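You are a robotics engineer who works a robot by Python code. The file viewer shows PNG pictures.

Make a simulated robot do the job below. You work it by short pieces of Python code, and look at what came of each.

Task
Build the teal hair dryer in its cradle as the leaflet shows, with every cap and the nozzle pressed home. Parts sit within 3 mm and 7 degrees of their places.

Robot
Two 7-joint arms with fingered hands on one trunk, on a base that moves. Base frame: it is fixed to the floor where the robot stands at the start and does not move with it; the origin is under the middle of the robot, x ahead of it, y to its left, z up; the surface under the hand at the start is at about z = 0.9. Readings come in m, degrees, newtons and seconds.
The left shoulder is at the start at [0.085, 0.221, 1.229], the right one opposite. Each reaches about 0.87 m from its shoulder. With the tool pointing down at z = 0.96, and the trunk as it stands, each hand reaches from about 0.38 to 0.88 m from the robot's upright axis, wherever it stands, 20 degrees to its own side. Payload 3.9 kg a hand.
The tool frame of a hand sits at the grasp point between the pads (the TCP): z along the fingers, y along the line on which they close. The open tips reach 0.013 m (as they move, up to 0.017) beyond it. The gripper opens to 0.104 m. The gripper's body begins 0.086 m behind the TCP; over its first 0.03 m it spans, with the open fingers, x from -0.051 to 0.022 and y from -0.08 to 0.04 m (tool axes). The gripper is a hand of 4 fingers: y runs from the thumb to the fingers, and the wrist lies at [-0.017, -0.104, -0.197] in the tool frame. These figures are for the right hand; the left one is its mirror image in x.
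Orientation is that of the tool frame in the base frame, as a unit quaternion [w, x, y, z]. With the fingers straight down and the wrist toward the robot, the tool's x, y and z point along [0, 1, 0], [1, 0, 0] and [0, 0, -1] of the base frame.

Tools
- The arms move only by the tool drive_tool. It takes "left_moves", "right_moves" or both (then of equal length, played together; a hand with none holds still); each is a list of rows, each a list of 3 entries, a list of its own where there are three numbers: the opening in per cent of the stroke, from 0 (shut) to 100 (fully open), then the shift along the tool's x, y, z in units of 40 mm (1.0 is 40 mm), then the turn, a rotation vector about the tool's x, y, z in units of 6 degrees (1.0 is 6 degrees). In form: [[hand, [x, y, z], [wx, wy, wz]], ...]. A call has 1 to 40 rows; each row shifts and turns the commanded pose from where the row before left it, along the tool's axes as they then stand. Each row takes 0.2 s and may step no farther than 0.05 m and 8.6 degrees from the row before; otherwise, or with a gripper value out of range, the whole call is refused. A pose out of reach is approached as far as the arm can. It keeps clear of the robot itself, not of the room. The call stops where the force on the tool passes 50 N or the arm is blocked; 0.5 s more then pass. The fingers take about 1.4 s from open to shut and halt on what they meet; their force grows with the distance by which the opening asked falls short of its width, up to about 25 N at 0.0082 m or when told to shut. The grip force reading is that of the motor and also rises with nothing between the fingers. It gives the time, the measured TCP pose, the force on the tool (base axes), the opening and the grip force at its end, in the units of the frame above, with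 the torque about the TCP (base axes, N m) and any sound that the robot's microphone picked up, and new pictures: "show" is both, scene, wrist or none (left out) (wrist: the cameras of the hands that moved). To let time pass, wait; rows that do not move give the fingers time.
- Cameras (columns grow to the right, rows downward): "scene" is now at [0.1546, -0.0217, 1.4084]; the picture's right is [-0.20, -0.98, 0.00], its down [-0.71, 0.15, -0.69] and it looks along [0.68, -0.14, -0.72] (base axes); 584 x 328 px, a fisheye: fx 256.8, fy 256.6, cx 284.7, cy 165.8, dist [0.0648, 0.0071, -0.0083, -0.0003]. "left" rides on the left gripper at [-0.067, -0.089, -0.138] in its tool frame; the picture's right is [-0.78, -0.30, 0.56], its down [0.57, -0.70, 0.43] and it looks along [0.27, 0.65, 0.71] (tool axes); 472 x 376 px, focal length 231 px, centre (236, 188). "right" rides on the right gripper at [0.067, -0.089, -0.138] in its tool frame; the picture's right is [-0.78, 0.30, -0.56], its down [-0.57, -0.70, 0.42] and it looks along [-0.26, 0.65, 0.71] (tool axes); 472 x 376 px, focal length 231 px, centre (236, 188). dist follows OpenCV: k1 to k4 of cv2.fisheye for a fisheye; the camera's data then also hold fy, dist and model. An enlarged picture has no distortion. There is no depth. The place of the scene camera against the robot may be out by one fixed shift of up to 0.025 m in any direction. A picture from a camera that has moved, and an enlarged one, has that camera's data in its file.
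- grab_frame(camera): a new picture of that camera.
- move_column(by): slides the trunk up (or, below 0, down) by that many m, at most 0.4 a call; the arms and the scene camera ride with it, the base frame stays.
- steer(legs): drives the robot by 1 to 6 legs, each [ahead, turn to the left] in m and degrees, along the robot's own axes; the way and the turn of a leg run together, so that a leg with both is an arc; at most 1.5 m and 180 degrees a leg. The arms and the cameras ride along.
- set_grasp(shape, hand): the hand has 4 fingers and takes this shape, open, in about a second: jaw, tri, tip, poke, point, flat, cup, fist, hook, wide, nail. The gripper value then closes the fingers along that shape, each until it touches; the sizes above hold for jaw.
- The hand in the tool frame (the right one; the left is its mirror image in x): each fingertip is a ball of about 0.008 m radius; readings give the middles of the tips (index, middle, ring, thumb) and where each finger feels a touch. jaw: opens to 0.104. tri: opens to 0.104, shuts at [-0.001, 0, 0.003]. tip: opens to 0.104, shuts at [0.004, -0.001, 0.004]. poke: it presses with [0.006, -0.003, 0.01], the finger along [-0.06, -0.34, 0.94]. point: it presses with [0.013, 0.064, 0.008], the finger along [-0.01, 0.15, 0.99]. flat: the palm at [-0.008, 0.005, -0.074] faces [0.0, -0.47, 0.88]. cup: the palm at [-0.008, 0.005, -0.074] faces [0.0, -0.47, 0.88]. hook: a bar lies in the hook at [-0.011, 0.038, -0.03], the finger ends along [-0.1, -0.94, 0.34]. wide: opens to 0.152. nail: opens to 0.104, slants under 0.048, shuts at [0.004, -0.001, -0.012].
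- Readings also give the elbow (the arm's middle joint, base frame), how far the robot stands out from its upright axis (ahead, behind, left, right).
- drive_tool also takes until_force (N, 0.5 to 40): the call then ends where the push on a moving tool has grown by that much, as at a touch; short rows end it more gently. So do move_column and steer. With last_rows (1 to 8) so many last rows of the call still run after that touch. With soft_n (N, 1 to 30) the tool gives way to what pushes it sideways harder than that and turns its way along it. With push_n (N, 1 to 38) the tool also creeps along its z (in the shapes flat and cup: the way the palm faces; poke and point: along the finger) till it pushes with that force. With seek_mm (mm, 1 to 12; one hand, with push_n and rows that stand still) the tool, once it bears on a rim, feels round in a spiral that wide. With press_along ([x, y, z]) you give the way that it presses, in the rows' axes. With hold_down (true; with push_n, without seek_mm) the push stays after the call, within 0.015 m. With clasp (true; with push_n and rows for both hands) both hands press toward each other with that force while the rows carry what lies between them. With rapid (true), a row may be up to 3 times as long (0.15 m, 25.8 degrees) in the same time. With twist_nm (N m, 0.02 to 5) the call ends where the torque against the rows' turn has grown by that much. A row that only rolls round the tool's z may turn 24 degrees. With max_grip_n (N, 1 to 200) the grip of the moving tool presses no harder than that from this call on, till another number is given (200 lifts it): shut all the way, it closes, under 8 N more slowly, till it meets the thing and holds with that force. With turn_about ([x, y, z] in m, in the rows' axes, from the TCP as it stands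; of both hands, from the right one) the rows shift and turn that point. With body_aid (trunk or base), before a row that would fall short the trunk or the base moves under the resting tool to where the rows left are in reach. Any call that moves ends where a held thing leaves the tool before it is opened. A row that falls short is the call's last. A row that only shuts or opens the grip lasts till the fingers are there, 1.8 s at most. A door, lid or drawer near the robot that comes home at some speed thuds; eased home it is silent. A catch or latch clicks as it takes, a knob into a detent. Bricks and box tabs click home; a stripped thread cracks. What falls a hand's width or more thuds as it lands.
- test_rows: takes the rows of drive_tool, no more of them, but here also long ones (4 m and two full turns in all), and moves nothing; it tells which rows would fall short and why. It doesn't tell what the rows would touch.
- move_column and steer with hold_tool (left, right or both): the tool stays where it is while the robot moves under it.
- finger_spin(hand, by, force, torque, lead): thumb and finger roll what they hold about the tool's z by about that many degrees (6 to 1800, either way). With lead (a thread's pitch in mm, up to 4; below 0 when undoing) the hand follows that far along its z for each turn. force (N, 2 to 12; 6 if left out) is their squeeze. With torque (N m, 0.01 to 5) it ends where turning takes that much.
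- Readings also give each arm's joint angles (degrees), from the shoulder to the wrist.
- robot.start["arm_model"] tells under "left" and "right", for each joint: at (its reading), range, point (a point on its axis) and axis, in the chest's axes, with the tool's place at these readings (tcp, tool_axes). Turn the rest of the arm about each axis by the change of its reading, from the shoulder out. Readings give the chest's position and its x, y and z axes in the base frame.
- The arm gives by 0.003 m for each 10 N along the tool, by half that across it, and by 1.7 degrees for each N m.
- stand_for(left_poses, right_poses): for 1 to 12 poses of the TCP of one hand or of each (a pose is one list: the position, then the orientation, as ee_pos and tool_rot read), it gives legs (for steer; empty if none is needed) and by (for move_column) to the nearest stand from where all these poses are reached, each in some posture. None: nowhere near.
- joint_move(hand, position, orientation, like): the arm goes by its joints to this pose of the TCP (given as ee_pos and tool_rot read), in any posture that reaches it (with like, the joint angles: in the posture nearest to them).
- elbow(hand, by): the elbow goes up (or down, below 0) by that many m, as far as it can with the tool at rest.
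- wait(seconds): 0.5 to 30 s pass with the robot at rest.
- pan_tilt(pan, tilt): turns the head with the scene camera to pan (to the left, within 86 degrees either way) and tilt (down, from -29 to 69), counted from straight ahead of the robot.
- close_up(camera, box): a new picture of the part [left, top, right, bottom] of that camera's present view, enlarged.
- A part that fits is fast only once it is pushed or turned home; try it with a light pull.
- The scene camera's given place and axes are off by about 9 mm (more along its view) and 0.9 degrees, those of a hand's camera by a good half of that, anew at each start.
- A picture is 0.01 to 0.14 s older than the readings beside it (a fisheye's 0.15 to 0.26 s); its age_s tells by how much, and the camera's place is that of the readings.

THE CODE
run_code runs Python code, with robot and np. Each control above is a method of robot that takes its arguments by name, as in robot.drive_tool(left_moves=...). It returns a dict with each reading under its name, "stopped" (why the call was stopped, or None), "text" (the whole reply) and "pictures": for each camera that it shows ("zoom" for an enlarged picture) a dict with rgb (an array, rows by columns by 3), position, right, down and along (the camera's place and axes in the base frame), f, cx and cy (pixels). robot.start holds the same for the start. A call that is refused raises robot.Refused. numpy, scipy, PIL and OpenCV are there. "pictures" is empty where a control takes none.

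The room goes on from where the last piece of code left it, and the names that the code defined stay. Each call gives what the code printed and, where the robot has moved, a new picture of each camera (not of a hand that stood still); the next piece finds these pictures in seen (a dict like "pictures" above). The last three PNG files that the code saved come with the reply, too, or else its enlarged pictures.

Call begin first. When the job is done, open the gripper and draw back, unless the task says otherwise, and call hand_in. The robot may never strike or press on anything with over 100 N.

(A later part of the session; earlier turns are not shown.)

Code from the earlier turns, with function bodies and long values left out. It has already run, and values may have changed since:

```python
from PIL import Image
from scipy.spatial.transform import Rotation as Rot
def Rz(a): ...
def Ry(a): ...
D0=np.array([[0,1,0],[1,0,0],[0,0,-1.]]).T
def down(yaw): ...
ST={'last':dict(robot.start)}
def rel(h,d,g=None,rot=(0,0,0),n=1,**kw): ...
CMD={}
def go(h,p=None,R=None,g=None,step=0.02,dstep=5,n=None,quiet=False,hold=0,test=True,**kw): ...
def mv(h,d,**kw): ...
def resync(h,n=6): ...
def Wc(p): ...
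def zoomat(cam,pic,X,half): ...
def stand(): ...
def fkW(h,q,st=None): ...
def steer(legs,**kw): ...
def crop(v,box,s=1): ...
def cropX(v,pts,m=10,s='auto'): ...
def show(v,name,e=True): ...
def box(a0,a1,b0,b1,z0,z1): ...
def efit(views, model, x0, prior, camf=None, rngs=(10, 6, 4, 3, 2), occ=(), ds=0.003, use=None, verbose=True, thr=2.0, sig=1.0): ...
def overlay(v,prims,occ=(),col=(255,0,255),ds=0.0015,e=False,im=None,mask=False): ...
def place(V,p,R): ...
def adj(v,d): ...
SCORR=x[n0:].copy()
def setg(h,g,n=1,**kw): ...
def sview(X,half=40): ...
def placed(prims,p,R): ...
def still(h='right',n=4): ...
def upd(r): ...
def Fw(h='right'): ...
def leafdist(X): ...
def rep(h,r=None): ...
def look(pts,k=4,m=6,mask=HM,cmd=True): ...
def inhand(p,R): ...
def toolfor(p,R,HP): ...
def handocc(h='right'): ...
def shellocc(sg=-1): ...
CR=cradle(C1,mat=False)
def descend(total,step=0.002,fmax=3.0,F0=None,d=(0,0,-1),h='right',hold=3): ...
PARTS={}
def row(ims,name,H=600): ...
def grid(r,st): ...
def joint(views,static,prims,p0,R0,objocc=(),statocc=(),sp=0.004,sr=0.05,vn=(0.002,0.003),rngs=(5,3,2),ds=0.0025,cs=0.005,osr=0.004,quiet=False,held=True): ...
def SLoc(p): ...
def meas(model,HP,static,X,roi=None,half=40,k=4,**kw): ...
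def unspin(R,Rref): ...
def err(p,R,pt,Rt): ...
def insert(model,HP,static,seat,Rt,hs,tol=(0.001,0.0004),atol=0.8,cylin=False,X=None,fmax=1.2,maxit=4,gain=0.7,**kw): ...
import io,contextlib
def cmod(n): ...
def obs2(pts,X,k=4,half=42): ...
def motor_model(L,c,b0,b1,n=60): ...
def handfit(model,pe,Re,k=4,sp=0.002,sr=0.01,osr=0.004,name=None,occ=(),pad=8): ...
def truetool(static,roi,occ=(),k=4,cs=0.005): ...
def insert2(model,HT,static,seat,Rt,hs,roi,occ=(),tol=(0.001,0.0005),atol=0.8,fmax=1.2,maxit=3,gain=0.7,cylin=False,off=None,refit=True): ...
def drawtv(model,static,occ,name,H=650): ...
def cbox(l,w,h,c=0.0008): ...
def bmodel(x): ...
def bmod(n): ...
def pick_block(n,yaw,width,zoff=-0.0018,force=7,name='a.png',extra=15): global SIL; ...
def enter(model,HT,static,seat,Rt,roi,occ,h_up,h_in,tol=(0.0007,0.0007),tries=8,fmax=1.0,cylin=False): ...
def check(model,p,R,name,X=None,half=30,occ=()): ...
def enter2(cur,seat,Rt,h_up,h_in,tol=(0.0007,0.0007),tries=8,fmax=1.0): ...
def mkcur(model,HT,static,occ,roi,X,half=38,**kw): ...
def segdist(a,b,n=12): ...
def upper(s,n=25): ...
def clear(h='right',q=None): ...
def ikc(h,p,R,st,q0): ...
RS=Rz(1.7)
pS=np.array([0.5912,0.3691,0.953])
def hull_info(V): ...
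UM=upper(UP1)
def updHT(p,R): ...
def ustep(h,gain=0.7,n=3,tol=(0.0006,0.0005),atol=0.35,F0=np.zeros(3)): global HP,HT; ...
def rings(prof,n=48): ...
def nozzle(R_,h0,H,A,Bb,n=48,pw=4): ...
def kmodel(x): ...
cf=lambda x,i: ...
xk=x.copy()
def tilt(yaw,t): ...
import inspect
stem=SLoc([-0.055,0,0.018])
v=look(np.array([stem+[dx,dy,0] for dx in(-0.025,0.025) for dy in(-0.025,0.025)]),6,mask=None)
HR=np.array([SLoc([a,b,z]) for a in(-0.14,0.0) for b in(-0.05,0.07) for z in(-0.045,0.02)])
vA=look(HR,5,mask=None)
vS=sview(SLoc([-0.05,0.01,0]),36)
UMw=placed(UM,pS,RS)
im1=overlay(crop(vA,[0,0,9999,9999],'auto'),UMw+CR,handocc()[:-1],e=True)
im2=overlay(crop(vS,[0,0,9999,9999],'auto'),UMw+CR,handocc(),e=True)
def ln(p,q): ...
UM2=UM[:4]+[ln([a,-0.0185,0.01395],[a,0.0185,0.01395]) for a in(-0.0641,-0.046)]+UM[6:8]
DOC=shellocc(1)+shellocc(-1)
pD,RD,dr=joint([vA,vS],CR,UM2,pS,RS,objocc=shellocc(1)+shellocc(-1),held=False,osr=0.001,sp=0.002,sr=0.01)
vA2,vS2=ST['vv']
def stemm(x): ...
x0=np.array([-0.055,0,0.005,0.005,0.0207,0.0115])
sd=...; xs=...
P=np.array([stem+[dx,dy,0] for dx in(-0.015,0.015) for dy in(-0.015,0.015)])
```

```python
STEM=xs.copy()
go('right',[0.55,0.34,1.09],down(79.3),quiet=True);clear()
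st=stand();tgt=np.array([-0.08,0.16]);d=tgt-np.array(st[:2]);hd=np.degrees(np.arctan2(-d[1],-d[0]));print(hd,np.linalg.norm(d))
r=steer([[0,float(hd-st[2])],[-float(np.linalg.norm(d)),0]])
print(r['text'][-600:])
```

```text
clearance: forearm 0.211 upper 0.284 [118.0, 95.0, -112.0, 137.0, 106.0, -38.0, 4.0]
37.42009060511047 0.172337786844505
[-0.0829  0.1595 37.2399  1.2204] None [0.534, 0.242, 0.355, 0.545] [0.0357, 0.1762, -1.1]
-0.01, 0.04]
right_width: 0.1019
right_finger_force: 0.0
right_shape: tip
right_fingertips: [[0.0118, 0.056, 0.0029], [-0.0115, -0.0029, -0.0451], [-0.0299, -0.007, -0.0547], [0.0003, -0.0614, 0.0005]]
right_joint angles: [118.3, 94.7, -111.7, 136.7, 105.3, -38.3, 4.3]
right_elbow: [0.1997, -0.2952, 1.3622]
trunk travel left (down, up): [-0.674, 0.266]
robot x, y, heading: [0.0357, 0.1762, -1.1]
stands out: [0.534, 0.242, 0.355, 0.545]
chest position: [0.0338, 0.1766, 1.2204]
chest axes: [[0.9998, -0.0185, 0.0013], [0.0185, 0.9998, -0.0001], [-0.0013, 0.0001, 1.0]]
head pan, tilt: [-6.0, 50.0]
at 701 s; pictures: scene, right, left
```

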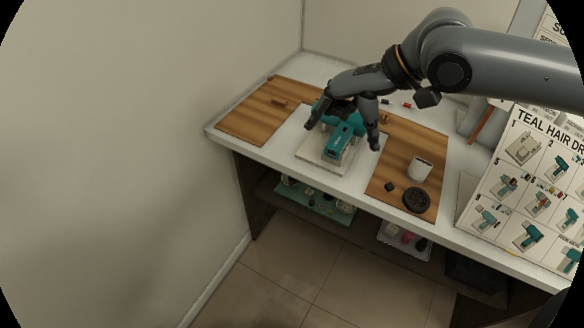

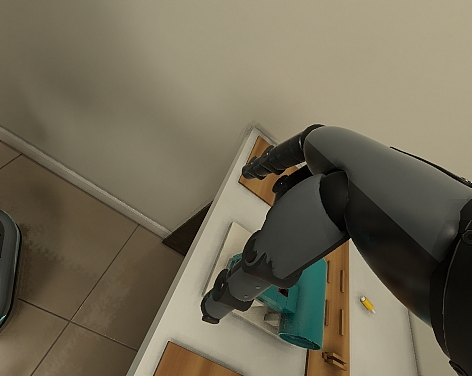

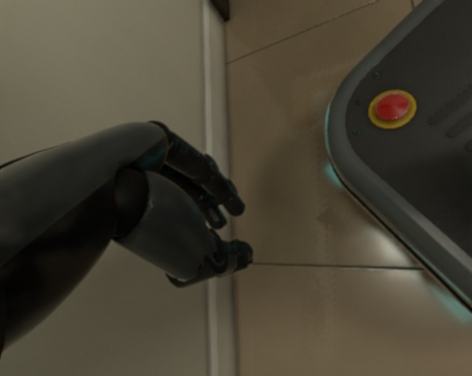

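```python
q=ST['last']['right_joint angles']
for hdg in(30,20,10):
    p,R,pts=fkW('right',q,(-0.083,0.16,hdg,1.22));print(hdg,p,min(segdist(pts[3],pts[4]),segdist(pts[4],pts[5],20),segdist(pts[5],pts[6])),leafdist(p))
r=steer([[0,-27.2]])
r=upd(robot.pan_tilt(pan=4,tilt=42))
print(stand());rep('right');rep('left')
```

```text
30 [0.4018 0.2734 1.0905] 0.26978285042218814 0.27843958559765264
20 [0.4141 0.1875 1.0905] 0.22763514927975076 0.20252217055433933
10 [0.4113 0.1007 1.0905] 0.22684066875772818 0.15077565781770735
[-0.0802  0.1604  9.8743  1.2206] None [0.536, 0.24, 0.355, 0.545] [0.0388, 0.1783, -28.6]
(np.float64(-0.08037881520062329), np.float64(0.1600237984393073), np.float64(9.915426340931576), np.float64(1.2206))
right p [0.4129 0.1005 1.091 ] err [-2.3 -0.9  1. ] F [ 0.5  0.3 -0.5] w 0.1019 gf 0.0 elb [ 0.17 -0.27  1.36] leaf 0.48  
left p [-0.021   0.4822  0.4162] err [ 0.9 -1.8  0.9] F [0.9 0.3 0. ] w 0.021 gf 0.0 elb [-0.17  0.4   0.95] leaf 0.73
at 704 s; pictures: scene, right, left
```

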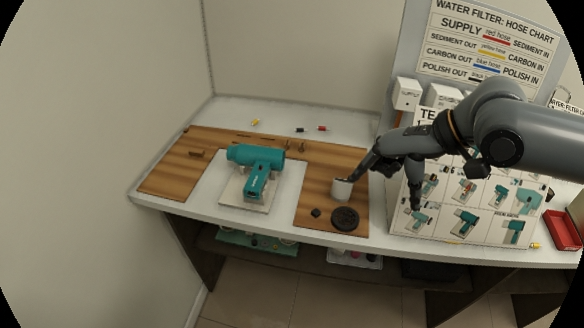

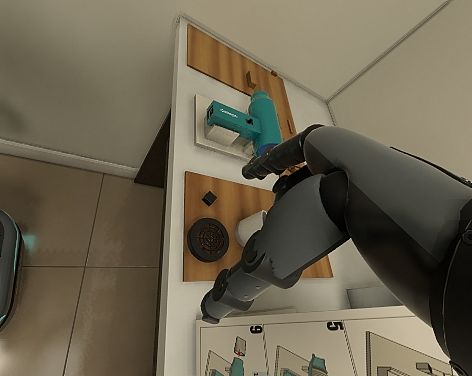

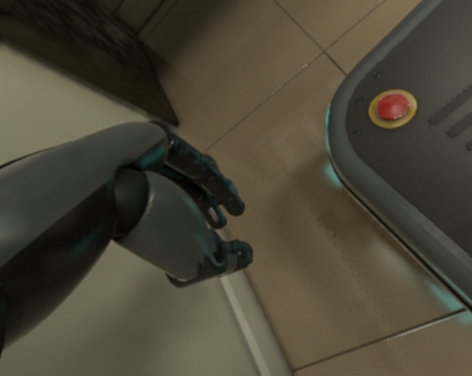

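```python
print(SCORR)
s=Wc(robot.grab_frame(camera='scene')['pictures']['scene'])
Mold=Rz(19.35)@Ry(50);Mnew=Rz(13.9)@Ry(42);Rd=Mnew@Mold.T
SCORR_old=SCORR.copy();SCORR=np.r_[Rd@SCORR[:3],Rd@SCORR[3:]];print(SCORR)
v=sview(np.array([0.53,0.29,0.93]),66)
DW=placed(UM2,pD,RD);KM=kmodel(xk)
im=overlay(crop(v,[0,0,9999,9999],'auto'),CR+DW+KM,e=True);Image.fromarray(im).save('a.png')
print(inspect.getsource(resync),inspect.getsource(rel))
```

```text
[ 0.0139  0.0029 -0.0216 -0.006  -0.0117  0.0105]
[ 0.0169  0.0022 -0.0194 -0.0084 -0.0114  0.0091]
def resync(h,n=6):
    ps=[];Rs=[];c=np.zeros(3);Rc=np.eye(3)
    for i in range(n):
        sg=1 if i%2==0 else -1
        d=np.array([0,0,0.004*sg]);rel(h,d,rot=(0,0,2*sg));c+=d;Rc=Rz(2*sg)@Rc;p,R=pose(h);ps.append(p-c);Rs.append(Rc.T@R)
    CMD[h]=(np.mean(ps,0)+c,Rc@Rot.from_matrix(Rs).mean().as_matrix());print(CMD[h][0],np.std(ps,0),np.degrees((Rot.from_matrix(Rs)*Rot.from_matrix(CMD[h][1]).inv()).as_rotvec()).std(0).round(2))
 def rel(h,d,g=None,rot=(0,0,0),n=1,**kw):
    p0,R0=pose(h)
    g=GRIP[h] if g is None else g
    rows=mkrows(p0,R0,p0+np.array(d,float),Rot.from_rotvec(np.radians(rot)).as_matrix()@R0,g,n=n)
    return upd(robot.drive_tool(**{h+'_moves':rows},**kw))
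at 704 s; pictures: a.png
```

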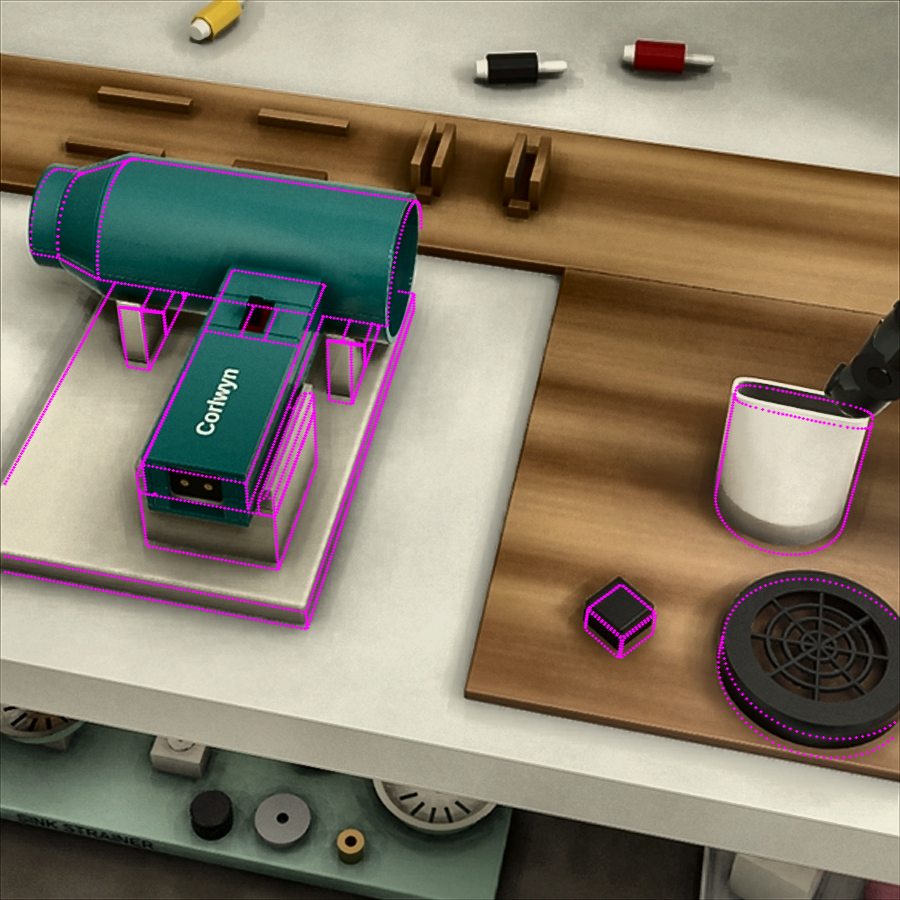

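```python
def regscene(static,X=np.array([0.53,0.29,0.93]),half=70,occ=(),rngs=(10,7,5,3,2)):
    global SCORR
    s=Wc(robot.grab_frame(camera='scene')['pictures']['scene']);z=zoomat('scene',adj(s,SCORR),X,half);z['cam']='scene'
    sg=np.r_[[0.004]*3,[0.004]*3];x0=SCORR.copy()
    x,sd=efit([z],lambda x,i:static,x0,lambda x:(x-x0)/sg,lambda x,i:adj(z,x),rngs=rngs,occ=occ,ds=0.002);SCORR=x;print(x,sd);return adj(z,x)
DOCw=placed(DOC,pD,RD)
v=regscene(CR+DW+KM,occ=handocc()+placed(shellocc(-1),pD,RD))
im=overlay(crop(v,[0,0,9999,9999],'auto'),CR+DW+KM,placed(shellocc(-1),pD,RD),e=True);Image.fromarray(im).save('a.png')
go('right',[0.45,0.22,1.04],down(60),quiet=True);resync('right');clear()
q0=ST['last']['right_joint angles'];st=stand()
for nm,p,R in [('pick',PARTS['knob']['p']+[0,0,0.008],down(42.6)),('above',PARTS['knob']['p']+[0,0,0.08],down(42.6)),('place79',stem+[0,0,0.012],down(79.3))]:
    q,e,c,pts=ikc('right',p,R,st,q0);print(nm,q.round(),round(e,4),'leaf %.3f'%c,'elbow',pts[3].round(2),'wrist',pts[5].round(2))
```

```text
n [1613] med [0.45]
[ 0.0177 -0.0013 -0.0185 -0.0042 -0.0048  0.0092] [0.0008 0.0007 0.0007 0.0009 0.0017 0.0007]
[0.4484 0.2184 1.0429] [0.0004 0.0009 0.0006] [0.04 0.06 0.22]
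 clearance: forearm 0.208 upper 0.407 [114.0, 66.0, -114.0, 125.0, 81.0, -27.0, 37.0]
pick [  86.   59. -107.  116.   40.  -36.   72.] 0.0 leaf 0.157 elbow [ 0.31 -0.17  1.27] wrist [0.41 0.13 1.11]
above [ 100.   63. -110.  121.   53.  -36.   68.] 0.0 leaf 0.184 elbow [ 0.29 -0.17  1.33] wrist [0.41 0.13 1.19]
place79 [ 94.  30. -92.  73. 112. -39. -15.] 0.0 leaf 0.202 elbow [ 0.33 -0.01  1.27] wrist [0.53 0.26 1.18]
at 710 s; pictures: scene, right, a.png
```

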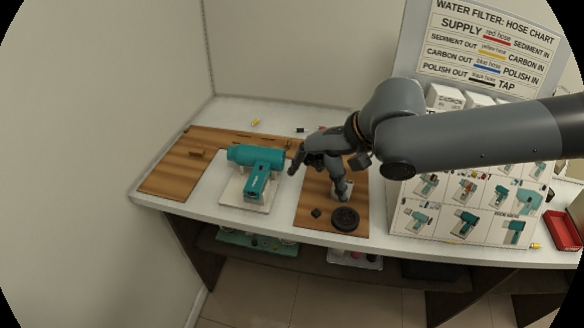

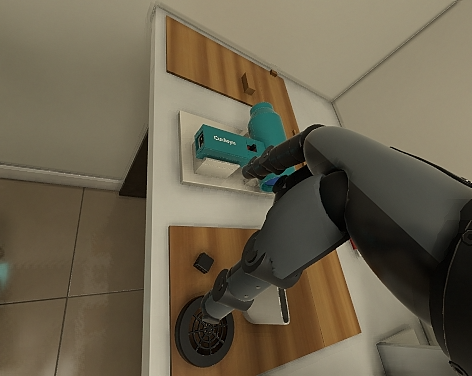

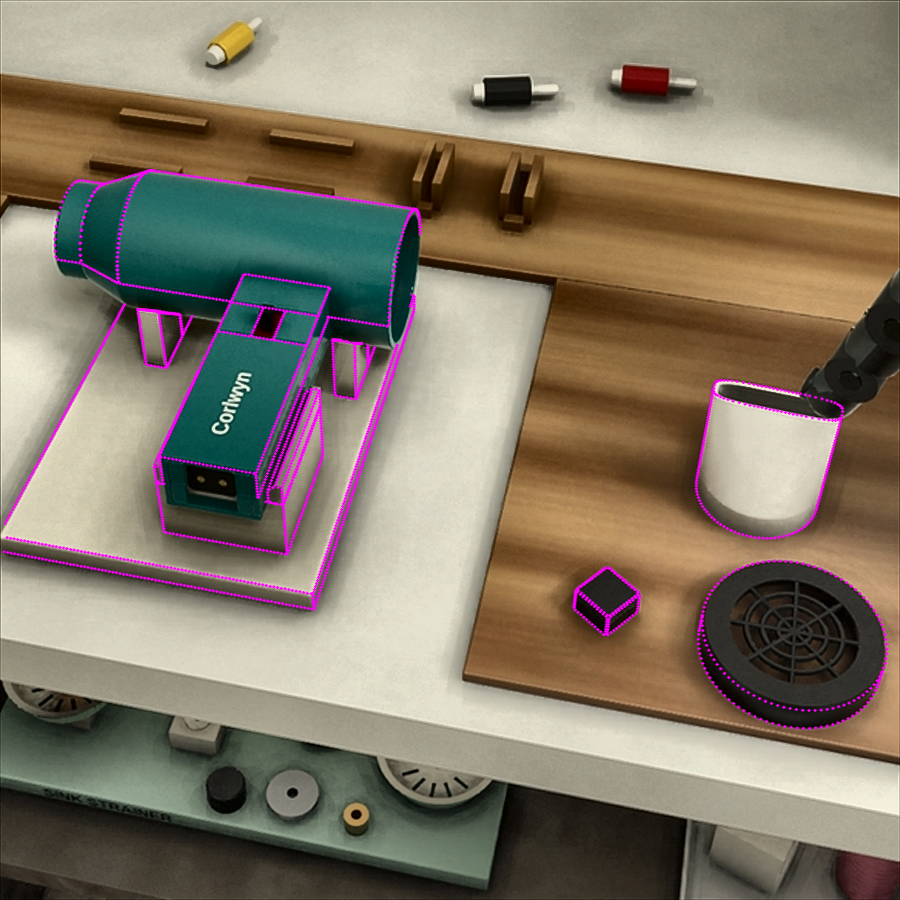

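```python
TT={}
for g in(80,66,50,32,22,17):
    setg('right',g);still('right',2);t=np.array(ST['last']['right_fingertips']);TT[g]=t;d=t[0]-t[3]
    print(g,ST['last']['right_width'],t[0],t[3],'ang',round(np.degrees(np.arctan2(d[0],d[1])),1),'mid',(t[0]+t[3])/2,'other',t[1],t[2])
kp=PARTS['knob']['p'].copy();kR=PARTS['knob']['R'].copy()
KN=[cbox(0.0178,0.0178,0.0121,0.0005)]
go('right',kp+[0,0,0.06],down(42.6),g=33,hold=2);clear()
pt,Rt=truetool(CR+DW+KM,np.array([[0.45,0.12,0.9],[0.5,0.24,0.9],[0.45,0.3,0.9],[0.55,0.42,0.96]]),occ=placed(shellocc(-1),pD,RD),k=3)
print((pt-CMD['right'][0])*1000,np.degrees(Rot.from_matrix(Rt@CMD['right'][1].T).as_rotvec()))
Image.fromarray(overlay(crop(ST['tv'],[0,0,9999,9999],'auto'),CR+DW+KM,handocc()[:-1],e=True)).save('a.png')
```

```text
80 0.0841 [0.0112 0.0482 0.0044] [-0.0002 -0.0512  0.0033] ang 6.5 mid [ 0.0055 -0.0015  0.0039] other [-0.0115 -0.0029 -0.0451] [-0.0299 -0.007  -0.0547]
66 0.0704 [0.0106 0.0407 0.0039] [ 0.0007 -0.0434  0.0032] ang 6.7 mid [ 0.0056 -0.0014  0.0036] other [-0.0111 -0.0033 -0.0464] [-0.0299 -0.007  -0.0547]
50 0.0522 [0.0101 0.0324 0.0044] [-0.0003 -0.0357  0.003 ] ang 8.7 mid [ 0.0049 -0.0017  0.0037] other [-0.0111 -0.0033 -0.0464] [-0.0299 -0.007  -0.0547]
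32 0.0324 [0.0092 0.0239 0.0046] [-0.0003 -0.0258  0.0025] ang 10.8 mid [ 0.0044 -0.0009  0.0036] other [-0.0107 -0.0031 -0.0447] [-0.0298 -0.0065 -0.0531]
22 0.0229 [0.0078 0.019  0.0044] [ 0.0005 -0.0195  0.0027] ang 10.7 mid [ 0.0042 -0.0003  0.0036] other [-0.0108 -0.0025 -0.0458] [-0.0295 -0.0072 -0.0542]
17 0.0176 [0.0081 0.0153 0.0034] [-0.0002 -0.0174  0.0025] ang 14.2 mid [ 0.0039 -0.001   0.0029] other [-0.0108 -0.0032 -0.0459] [-0.0295 -0.0072 -0.0542]
right p [0.4752 0.2168 0.9693] err [-1.1  4.2 -0.2] F [0.3 0.1 0. ] w 0.0328 gf 0.0 elb [ 0.3  -0.16  1.32] leaf 0.35  
 clearance: forearm 0.178 upper 0.351 [98.0, 62.0, -112.0, 120.0, 50.0, -34.0, 72.0]
[ 0.3762  1.8857 -2.0917] [ 0.1941  0.1096 -0.0303]
at 722 s; pictures: scene, right, a.png
```

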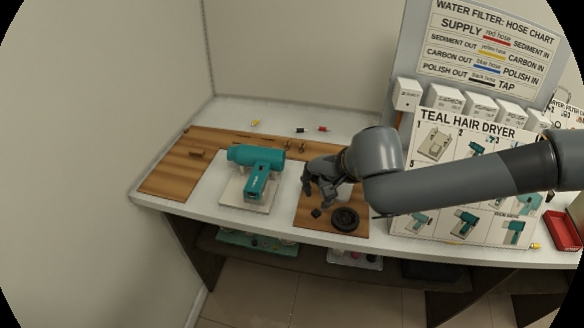

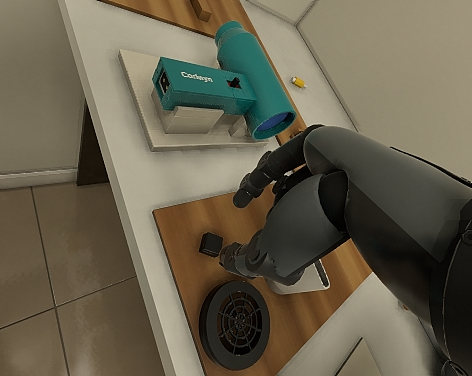

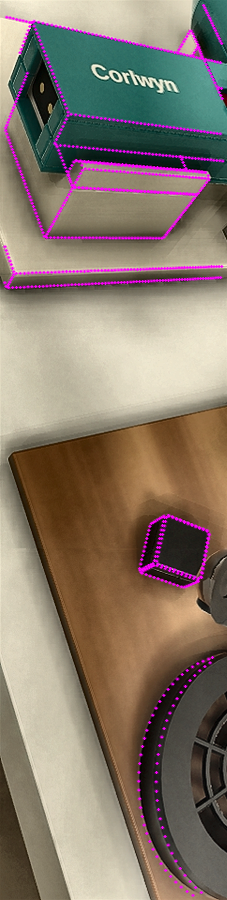

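```python
SIL=set()
R=down(42.6);tg=lambda p,dz=0:np.r_[p[:2],p[2]-0.00605+0.0142+dz]-R@[0.004,-0.001,0]
go('right',tg(kp+[0,-0.0015,0.002],0.02),R,hold=2,step=0.01)
p,Rb=handfit(KN,kp+[-0.0004,-0.0019,0.002],kR,k=6,sp=0.002,sr=[0.003,0.003,0.03],osr=[0.004,0.004,0.002],name='a.png');print((p-kp)*1000)
kp1,kR1=p,Rb
```

```text
right p [0.4796 0.2098 0.9386] err [-0.2  0.9 -1. ] F [ 0.   0.1 -0.2] w 0.0328 gf 0.0 elb [ 0.3  -0.17  1.3 ] leaf 0.34  
n [115] med [0.57]
pose [0.4766 0.2118 0.9101] [ -0.09  -0.07 -35.02] sd [0.36 0.08 0.52] [0.16 0.16 0.3 ]
[ 0.3308 -0.8644  0.6372]
at 723 s; pictures: scene, right, a.png
```

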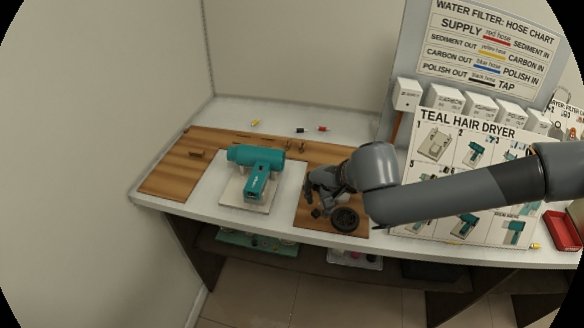

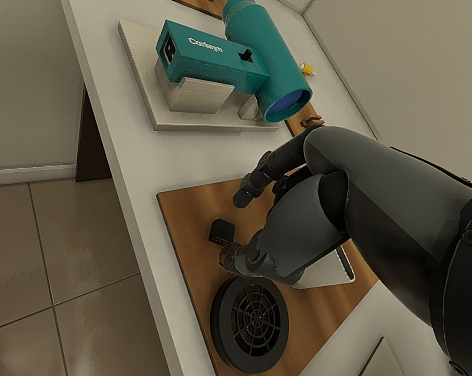

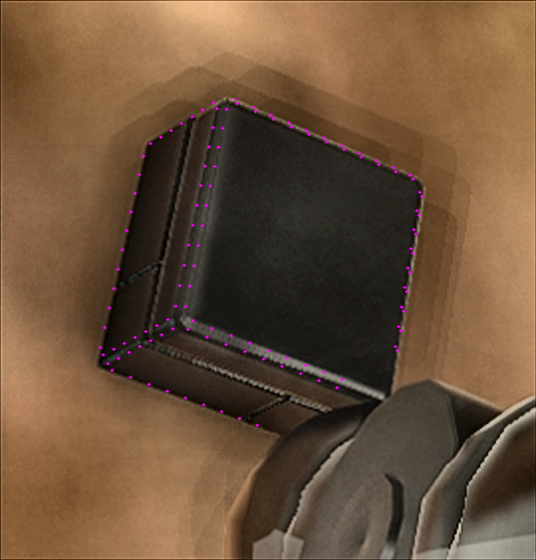

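```python
v=ST['hv'];s=560/v['rgb'].shape[0];c=crop(v,[0,0,9999,9999],s)
def onplane(c,uv,p0,n):
    d=c['along']+(uv[0]-c['cx'])/c['f']*c['right']+(uv[1]-c['cy'])/c['f']*c['down'];t=(p0-c['position'])@n/(d@n);return c['position']+t*d
for ax in range(2):
    for sg in(-1,1):
        n=kR1[:,ax]*sg
        if n@(c['position']-kp1)>0:
            print(ax,sg,[ (kR1.T@(onplane(c,uv,kp1+n*0.0089,n)-kp1)*1000).round(1) for uv in [(118,288),(162,262),(250,419),(290,398)]])
go('right',tg(kp1,0.006),R,hold=2,step=0.005)
p,Rb=handfit(KN,kp1,kR1,k=6,sp=0.002,sr=[0.003,0.003,0.03],osr=[0.002,0.002,0.002],name='a.png');print((p-kp)*1000);kp2=p
```

```text
0 -1 [array([-8.9, -3.2, -4.8]), array([-8.9, -3.2,  1.8]), array([ -8.9, -19.3,  19.8]), array([ -8.9, -19.2,  24.6])]
1 -1 [array([-14.3,  -8.9,   7.7]), array([-14.3,  -8.9,  13.9]), array([ 3.6, -8.9, -5. ]), array([ 3.4, -8.9,  1. ])]
right p [0.4794 0.2095 0.9236] err [-0.7  0.  -0.7] F [0.3 0.4 0.2] w 0.0328 gf 0.0 elb [ 0.31 -0.16  1.29] leaf 0.33  
n [116] med [0.62]
pose [0.4766 0.2118 0.9098] [ -0.17  -0.12 -34.89] sd [0.31 0.07 0.41] [0.16 0.16 0.3 ]
[ 0.2722 -0.8025  0.3361]
at 724 s; pictures: scene, right, a.png
```

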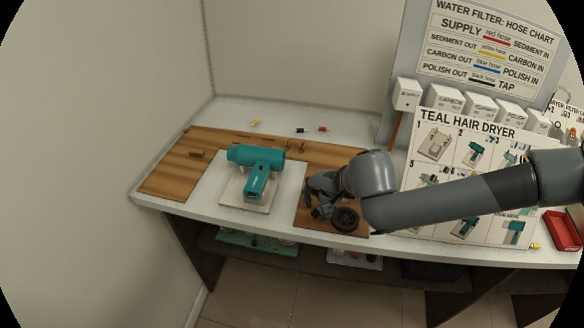

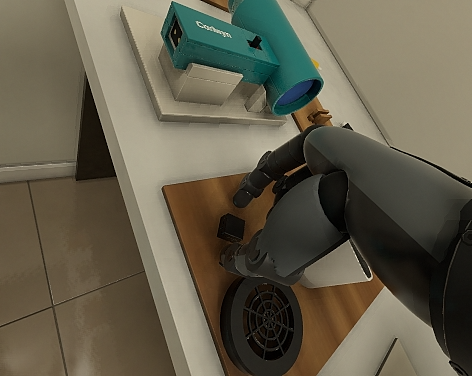

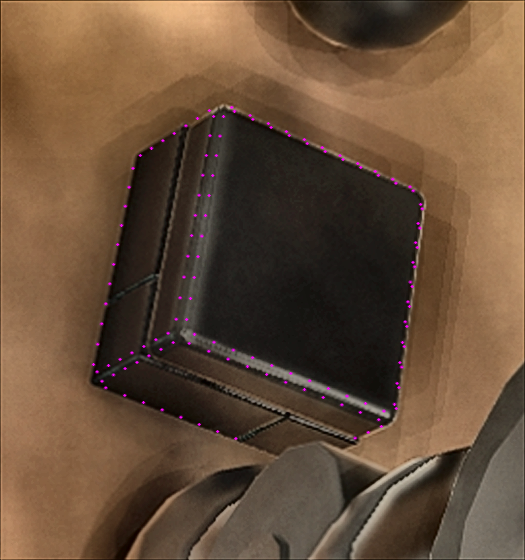

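```python
go('right',tg(kp2,0.001),R,hold=2,step=0.003)
descend(0.003,0.0007,fmax=0.9,hold=4)
print(CMD['right'][0],ST['last'].get('right_touch'))
v=sview(kp,12);show(v,'a.png')
p,Rb=handfit(KN,kp2,kR1,k=6,sp=0.002,sr=[0.003,0.003,0.03],osr=[0.002,0.002,0.002],name='b.png',pad=25);print(inhand(p,Rb)[0]);kp3=p
```

```text
right p [0.48   0.2095 0.9188] err [-0.  -0.1 -0.2] F [-0.5 -0.2  2.2] w 0.035 gf 0.1 elb [ 0.3  -0.16  1.28] leaf 0.33 [[0.0138, 0.0257, 0.013], None, None, [0.0031, -0.0283, 0.0135]] 
  0.7 F [-0.4 -1.1  1.3] err [0.3 0.1 0.5] w 0.0352
[0.48   0.2096 0.9183] [[0.0134, 0.0246, 0.0132], None, None, [0.0043, -0.0305, 0.0124]]
n [116] med [0.75]
pose [0.4763 0.2119 0.9096] [ -0.05  -0.12 -34.98] sd [0.36 0.07 0.45] [0.16 0.16 0.32]
[ 0.0042 -0.0012  0.0086]
at 728 s; pictures: scene, right, a.png, b.png
```

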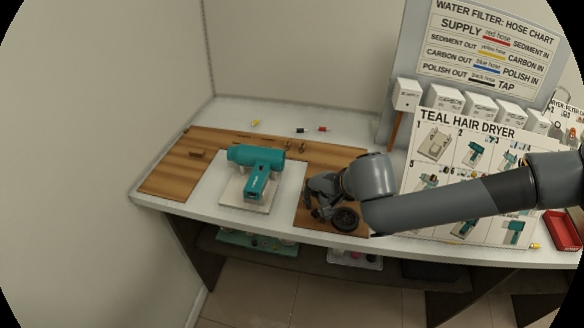

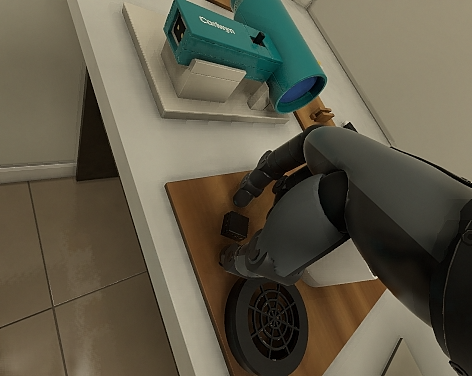

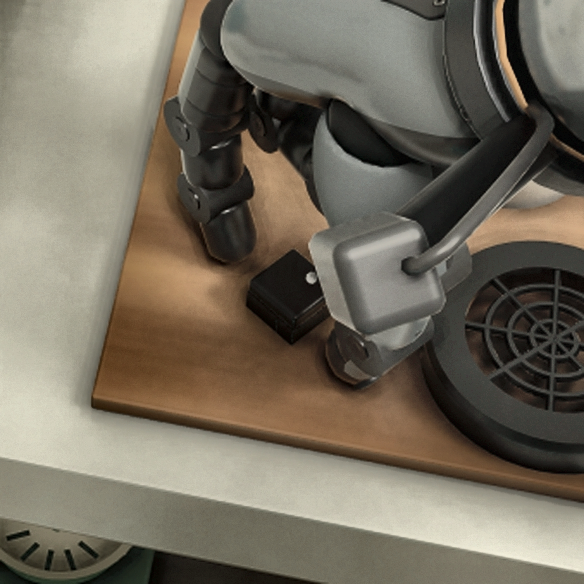

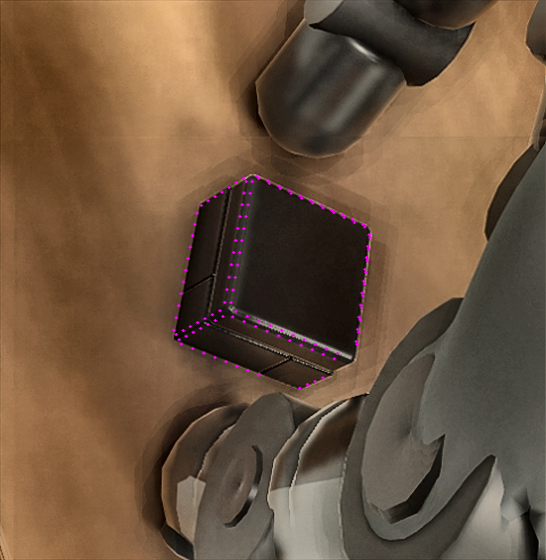

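```python
mv('right',[0,0,0.0011],hold=3)
setg('right',21,max_grip_n=6);still();rep('right')
setg('right',0,max_grip_n=6);still();rep('right');print(ST['last']['right_fingertips'])
mv('right',[0,0,0.012],step=0.003,hold=3);print(ST['last']['right_fingertips'])
p,Rb=handfit(KN,kp3+[0,0,0.012],kR1,k=6,sp=0.002,sr=0.1,osr=0.002,name='b.png',pad=20);HK=inhand(p,Rb);print(HK[0])
v=sview(kp+[0,0,0.012],12);show(v,'a.png')
```

```text
right p [0.4787 0.2097 0.9189] err [-1.4  0.1 -0.5] F [-0.9 -0.1  2.8] w 0.0321 gf 0.0 elb [ 0.3  -0.16  1.28] leaf 0.33 [[0.0124, 0.0265, 0.0139], None, None, None] 
right p [0.4793 0.2099 0.9185] err [-0.8  0.4 -0.9] F [ 0.4 -0.2  2.1] w 0.0205 gf 0.5 elb [ 0.31 -0.16  1.28] leaf 0.33 [None, None, None, [0.0035, -0.0192, 0.0119]] 
right p [0.4788 0.2089 0.9186] err [-1.2 -0.7 -0.8] F [-0.7 -0.6  3.1] w 0.0183 gf 5.9 elb [ 0.31 -0.16  1.28] leaf 0.33 [[0.0059, 0.007, 0.0034], None, None, [0.0019, -0.0157, 0.0071]] 
[[0.0081, 0.012, 0.0028], [-0.0112, -0.0028, -0.0568], [-0.0304, -0.0055, -0.0645], [0.0003, -0.017, 0.0024]]
right p [0.4782 0.209  0.9301] err [-1.9 -0.5 -1.3] F [-0.  -0.1  0.1] w 0.0181 gf 5.7 elb [ 0.3  -0.16  1.29] leaf 0.34 [[0.0059, 0.0083, 0.0033], None, None, [0.0013, -0.01, 0.0024]] 
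[[0.0081, 0.012, 0.0028], [-0.0112, -0.0028, -0.0568], [-0.0304, -0.0055, -0.0645], [0.0001, -0.0166, 0.0016]]
n [64] med [0.56]
pose [0.4749 0.2114 0.9233] [ -0.79   0.7  -33.52] sd [0.46 0.12 0.58] [0.58 0.55 0.42]
[ 0.0048 -0.0025  0.008 ]
at 735 s; pictures: scene, right, b.png, a.png
```

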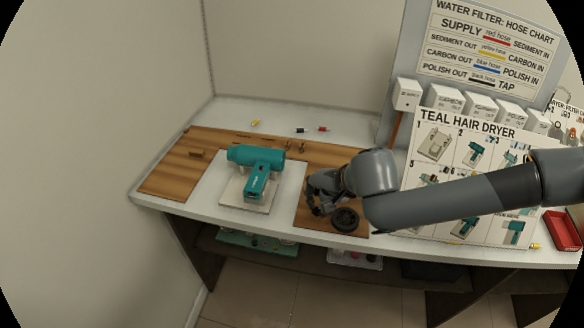

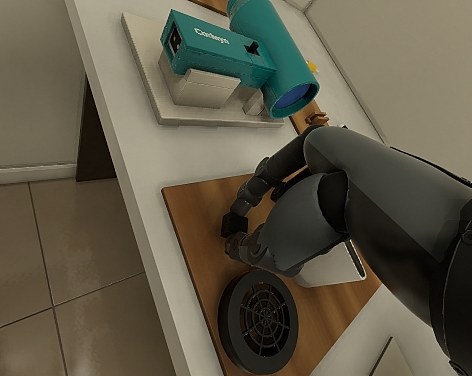

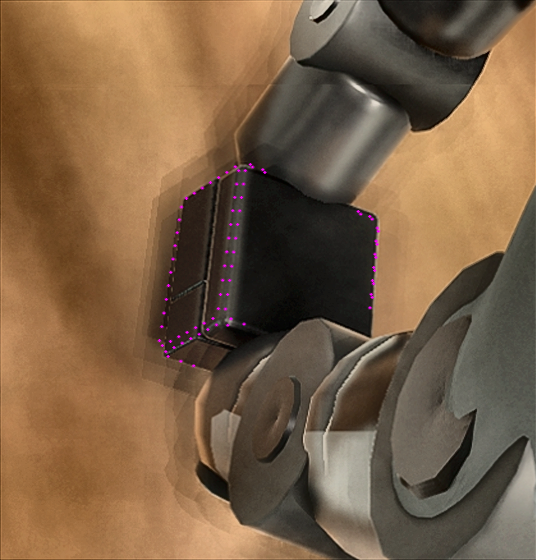

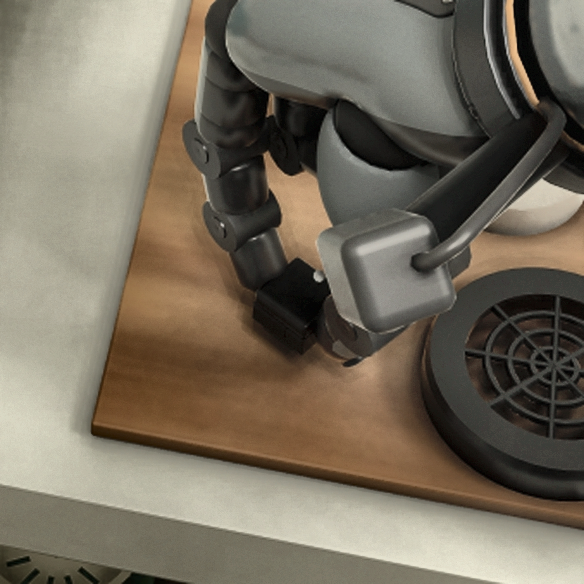

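```python
def DL(x): return pD+RD@np.array(x,float)
STM=stemm(STEM)
seatK=DL([STEM[0],STEM[1],STEM[4]-0.0073+0.00605]);print(seatK)   # knob centre when stem bottoms in the socket
mv('right',[0,0,0.085],quiet=True)
HK=(HK[0]+[0,0,-0.0008],HK[1])
pt,Rt=toolfor(seatK+[0,0,0.0073+0.025],RD,HK);print(Rot.from_matrix(Rt@D0.T).as_euler('xyz',degrees=True))
go('right',pt,Rt,quiet=True);go('right',pt-[0,0,0.015],hold=3,step=0.005);clear()
RK=np.array([DL([a,b,z]) for a in(-0.135,-0.03) for b in(-0.03,0.03) for z in(-0.02,0.04)])
pk,Rk,dr=meas(KN,HK,CR+DW+STM,seatK,roi=RK,half=28,k=6,statocc=placed(shellocc(-1),pD,RD),sr=0.02,osr=0.002)
print('err',(RD.T@(pk-seatK)*1000).round(2));dr('a.png',np.array([seatK+[dx,dy,dz] for dx in(-0.02,0.02) for dy in(-0.02,0.02) for dz in(0,0.02)]),H=750)
```

```text
[0.5368 0.3675 0.9721]
[-0.7493 -1.3397 77.9317]
right p [0.5414 0.3697 0.9945] err [-0.6  1.  -2.3] F [ 0.1 -0.2 -0. ] w 0.0178 gf 6.3 elb [ 0.34 -0.02  1.28] leaf 0.30 [[0.006, 0.0075, 0.0027], None, None, [0.0001, -0.0094, 0.0017]] 
 clearance: forearm 0.205 upper 0.299 [95.0, 31.0, -92.0, 75.0, 111.0, -37.0, -13.0]
[('0s', 588, 650, 0.53), ('0o', 81, 96, 0.41), ('1s', 744, 813, 0.57), ('1o', 95, 112, 0.38)] cam [[-1.6, -0.5, -3.8, 0.4, -0.1, -0.1], [-1.9, 0.8, -0.1, 0.0, -0.1, -0.1]]
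 pose [0.537  0.3687 0.9839] [-0.25  0.25  2.9 ] sd [0.15 0.14 0.21] [0.55 0.31 0.41]
 tool-cmd [-1.2  0.2 -3.1] read-cmd [-0.6  1.  -2.3] fk-cmd [-2.2  0.8  0.2]
err [ 0.24  1.31 11.81]
at 740 s; pictures: scene, right, a.png
```

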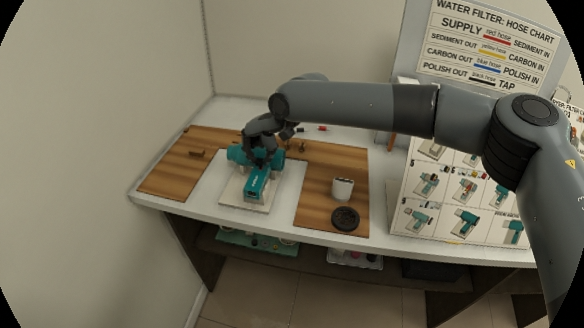

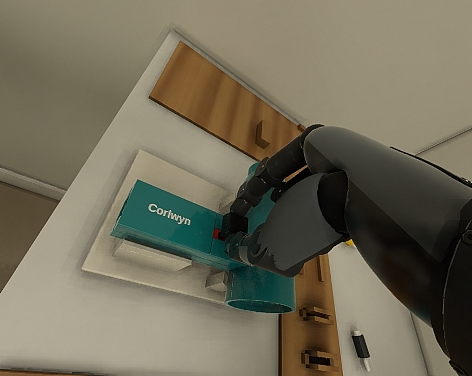

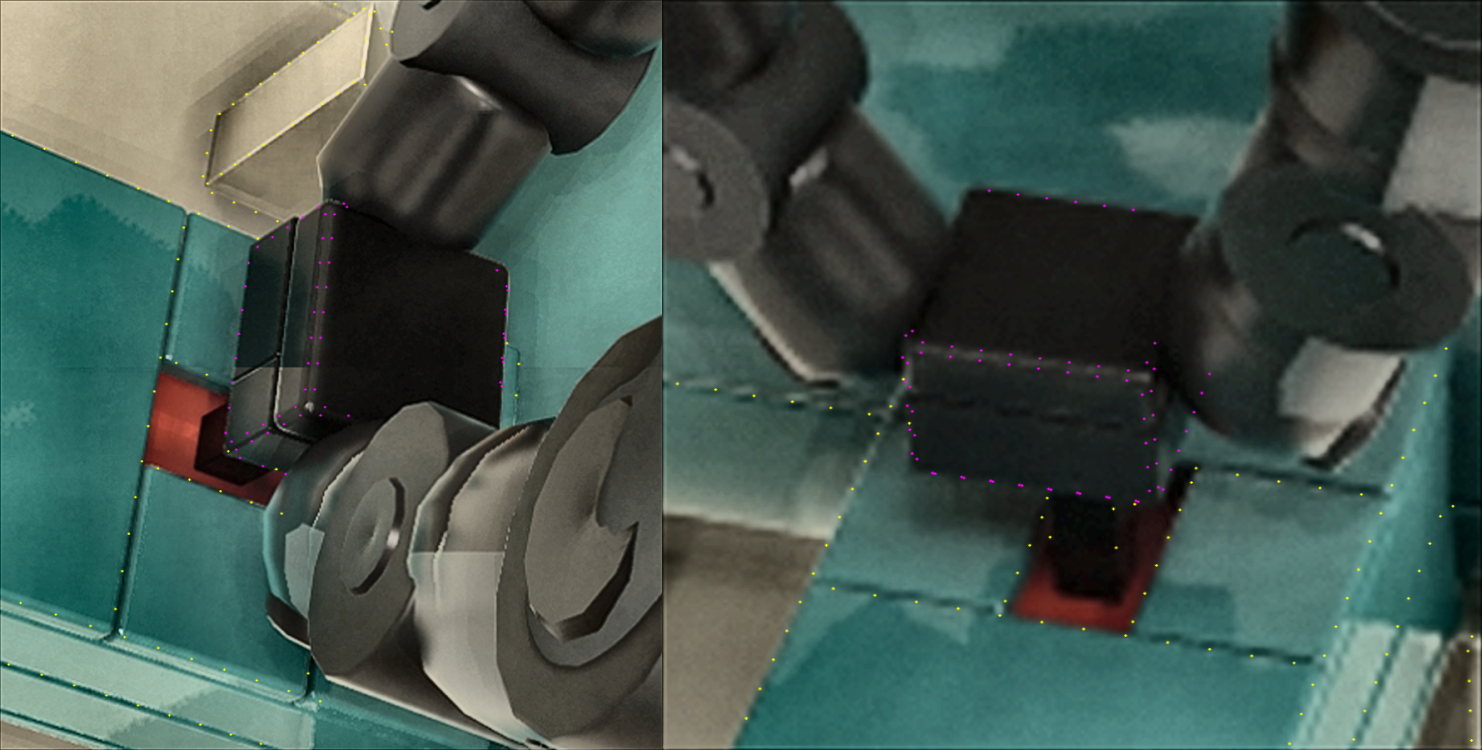

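```python
def mk(show_=False):
    global HK
    with contextlib.redirect_stdout(io.StringIO()):
        pk,Rk,dr=meas(KN,HK,CR+DW+STM,seatK,roi=RK,half=28,k=6,statocc=placed(shellocc(-1),pD,RD),sr=0.02,osr=0.002)
    e=RD.T@(pk-seatK);print('err',(e*1000).round(2),Rot.from_matrix(RD.T@Rk).as_euler('xyz',degrees=True).round(1))
    if show_: dr('a.png',np.array([seatK+[dx,dy,dz] for dx in(-0.02,0.02) for dy in(-0.02,0.02) for dz in(0,0.02)]),H=750)
    return e,pk,Rk
pt_,Rt_=ST['true'];HK=(Rt_.T@(pk-pt_),Rt_.T@Rk);print(HK[0])
go('right',CMD['right'][0]+[-0.0002,-0.0013,-0.002],Rz(-0.8)@CMD['right'][1],hold=3,quiet=True)
e,pk,Rk=mk()
for it in range(3):
    if np.abs(e[:2]).max()<0.00035 and e[2]<0.009: break
    mv('right',RD@np.r_[-e[:2]*0.9,min(0,0.0085-e[2])*0.8],hold=3,quiet=True);e,pk,Rk=mk(True)
rep('right')
```

```text
[ 0.0038 -0.0013  0.0096]
err [-0.55 -0.15  9.89] [-0.1  0.9 -0.5]
err [1.48 0.47 8.47] [-0.   0.8 -0.3]
err [0.64 0.62 8.49] [ 0.1  0.9 -0.1]
err [-0.18  0.22  8.31] [0.4 0.9 0.2]
right p [0.5402 0.3675 0.991 ] err [-0.2  0.9 -2.6] F [-0.1 -0.1 -0.2] w 0.0173 gf 5.9 elb [ 0.33 -0.02  1.27] leaf 0.30 [[0.0065, 0.0074, 0.0024], None, None, [0.0021, -0.01, 0.0031]]
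at 744 s; pictures: scene, right, a.png
```

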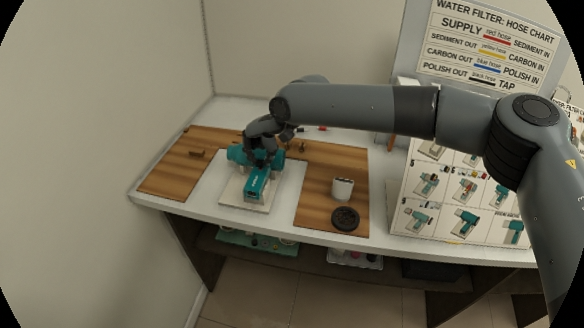

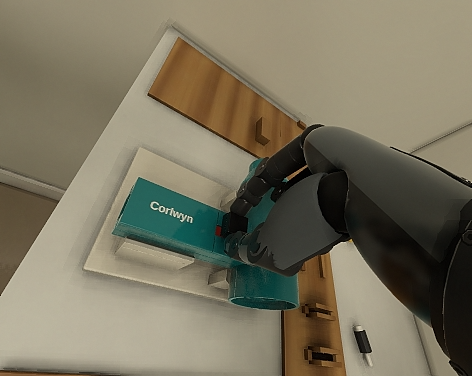

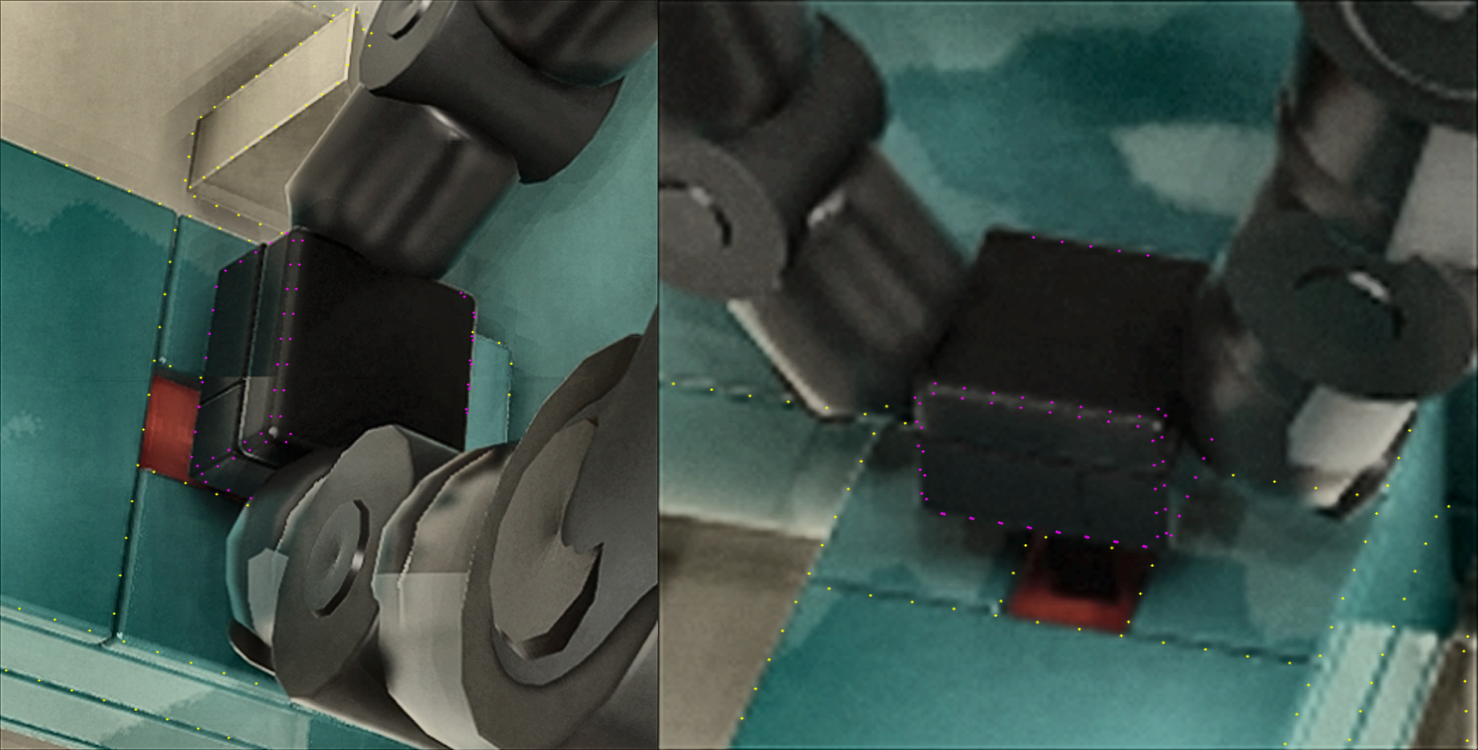

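```python
F0=still('right',6)
for it in range(4):
    mv('right',[0,0,-0.001],hold=3,quiet=True);print('F',(Fw()-F0).round(1));e,pk,Rk=mk(True)
    if (Fw()-F0)[2]>1.2: break
rep('right')
```

```text
F [ 0.   0.3 -0.3]
err [ 0.37 -0.16  8.18] [-0.4  0.8  1.4]
F [ 0.2 -0.3 -0.6]
err [-0.67  0.61  7.2 ] [-1.2  0.8  0.6]
F [-0.2 -0.1 -0.6]
err [-0.53 -0.3   6.14] [-0.6  0.7  1.2]
F [-0.1 -0.2 -0.4]
err [-0.29 -0.21  4.79] [-0.8  0.6  1.1]
right p [0.5412 0.366  0.9874] err [ 0.8 -0.6 -2.2] F [-0.1 -0.2 -0.2] w 0.0175 gf 6.0 elb [ 0.33 -0.02  1.28] leaf 0.30 [[0.0067, 0.0082, 0.0038], None, None, [0.0009, -0.0094, 0.0021]]
at 749 s; pictures: scene, right, a.png
```

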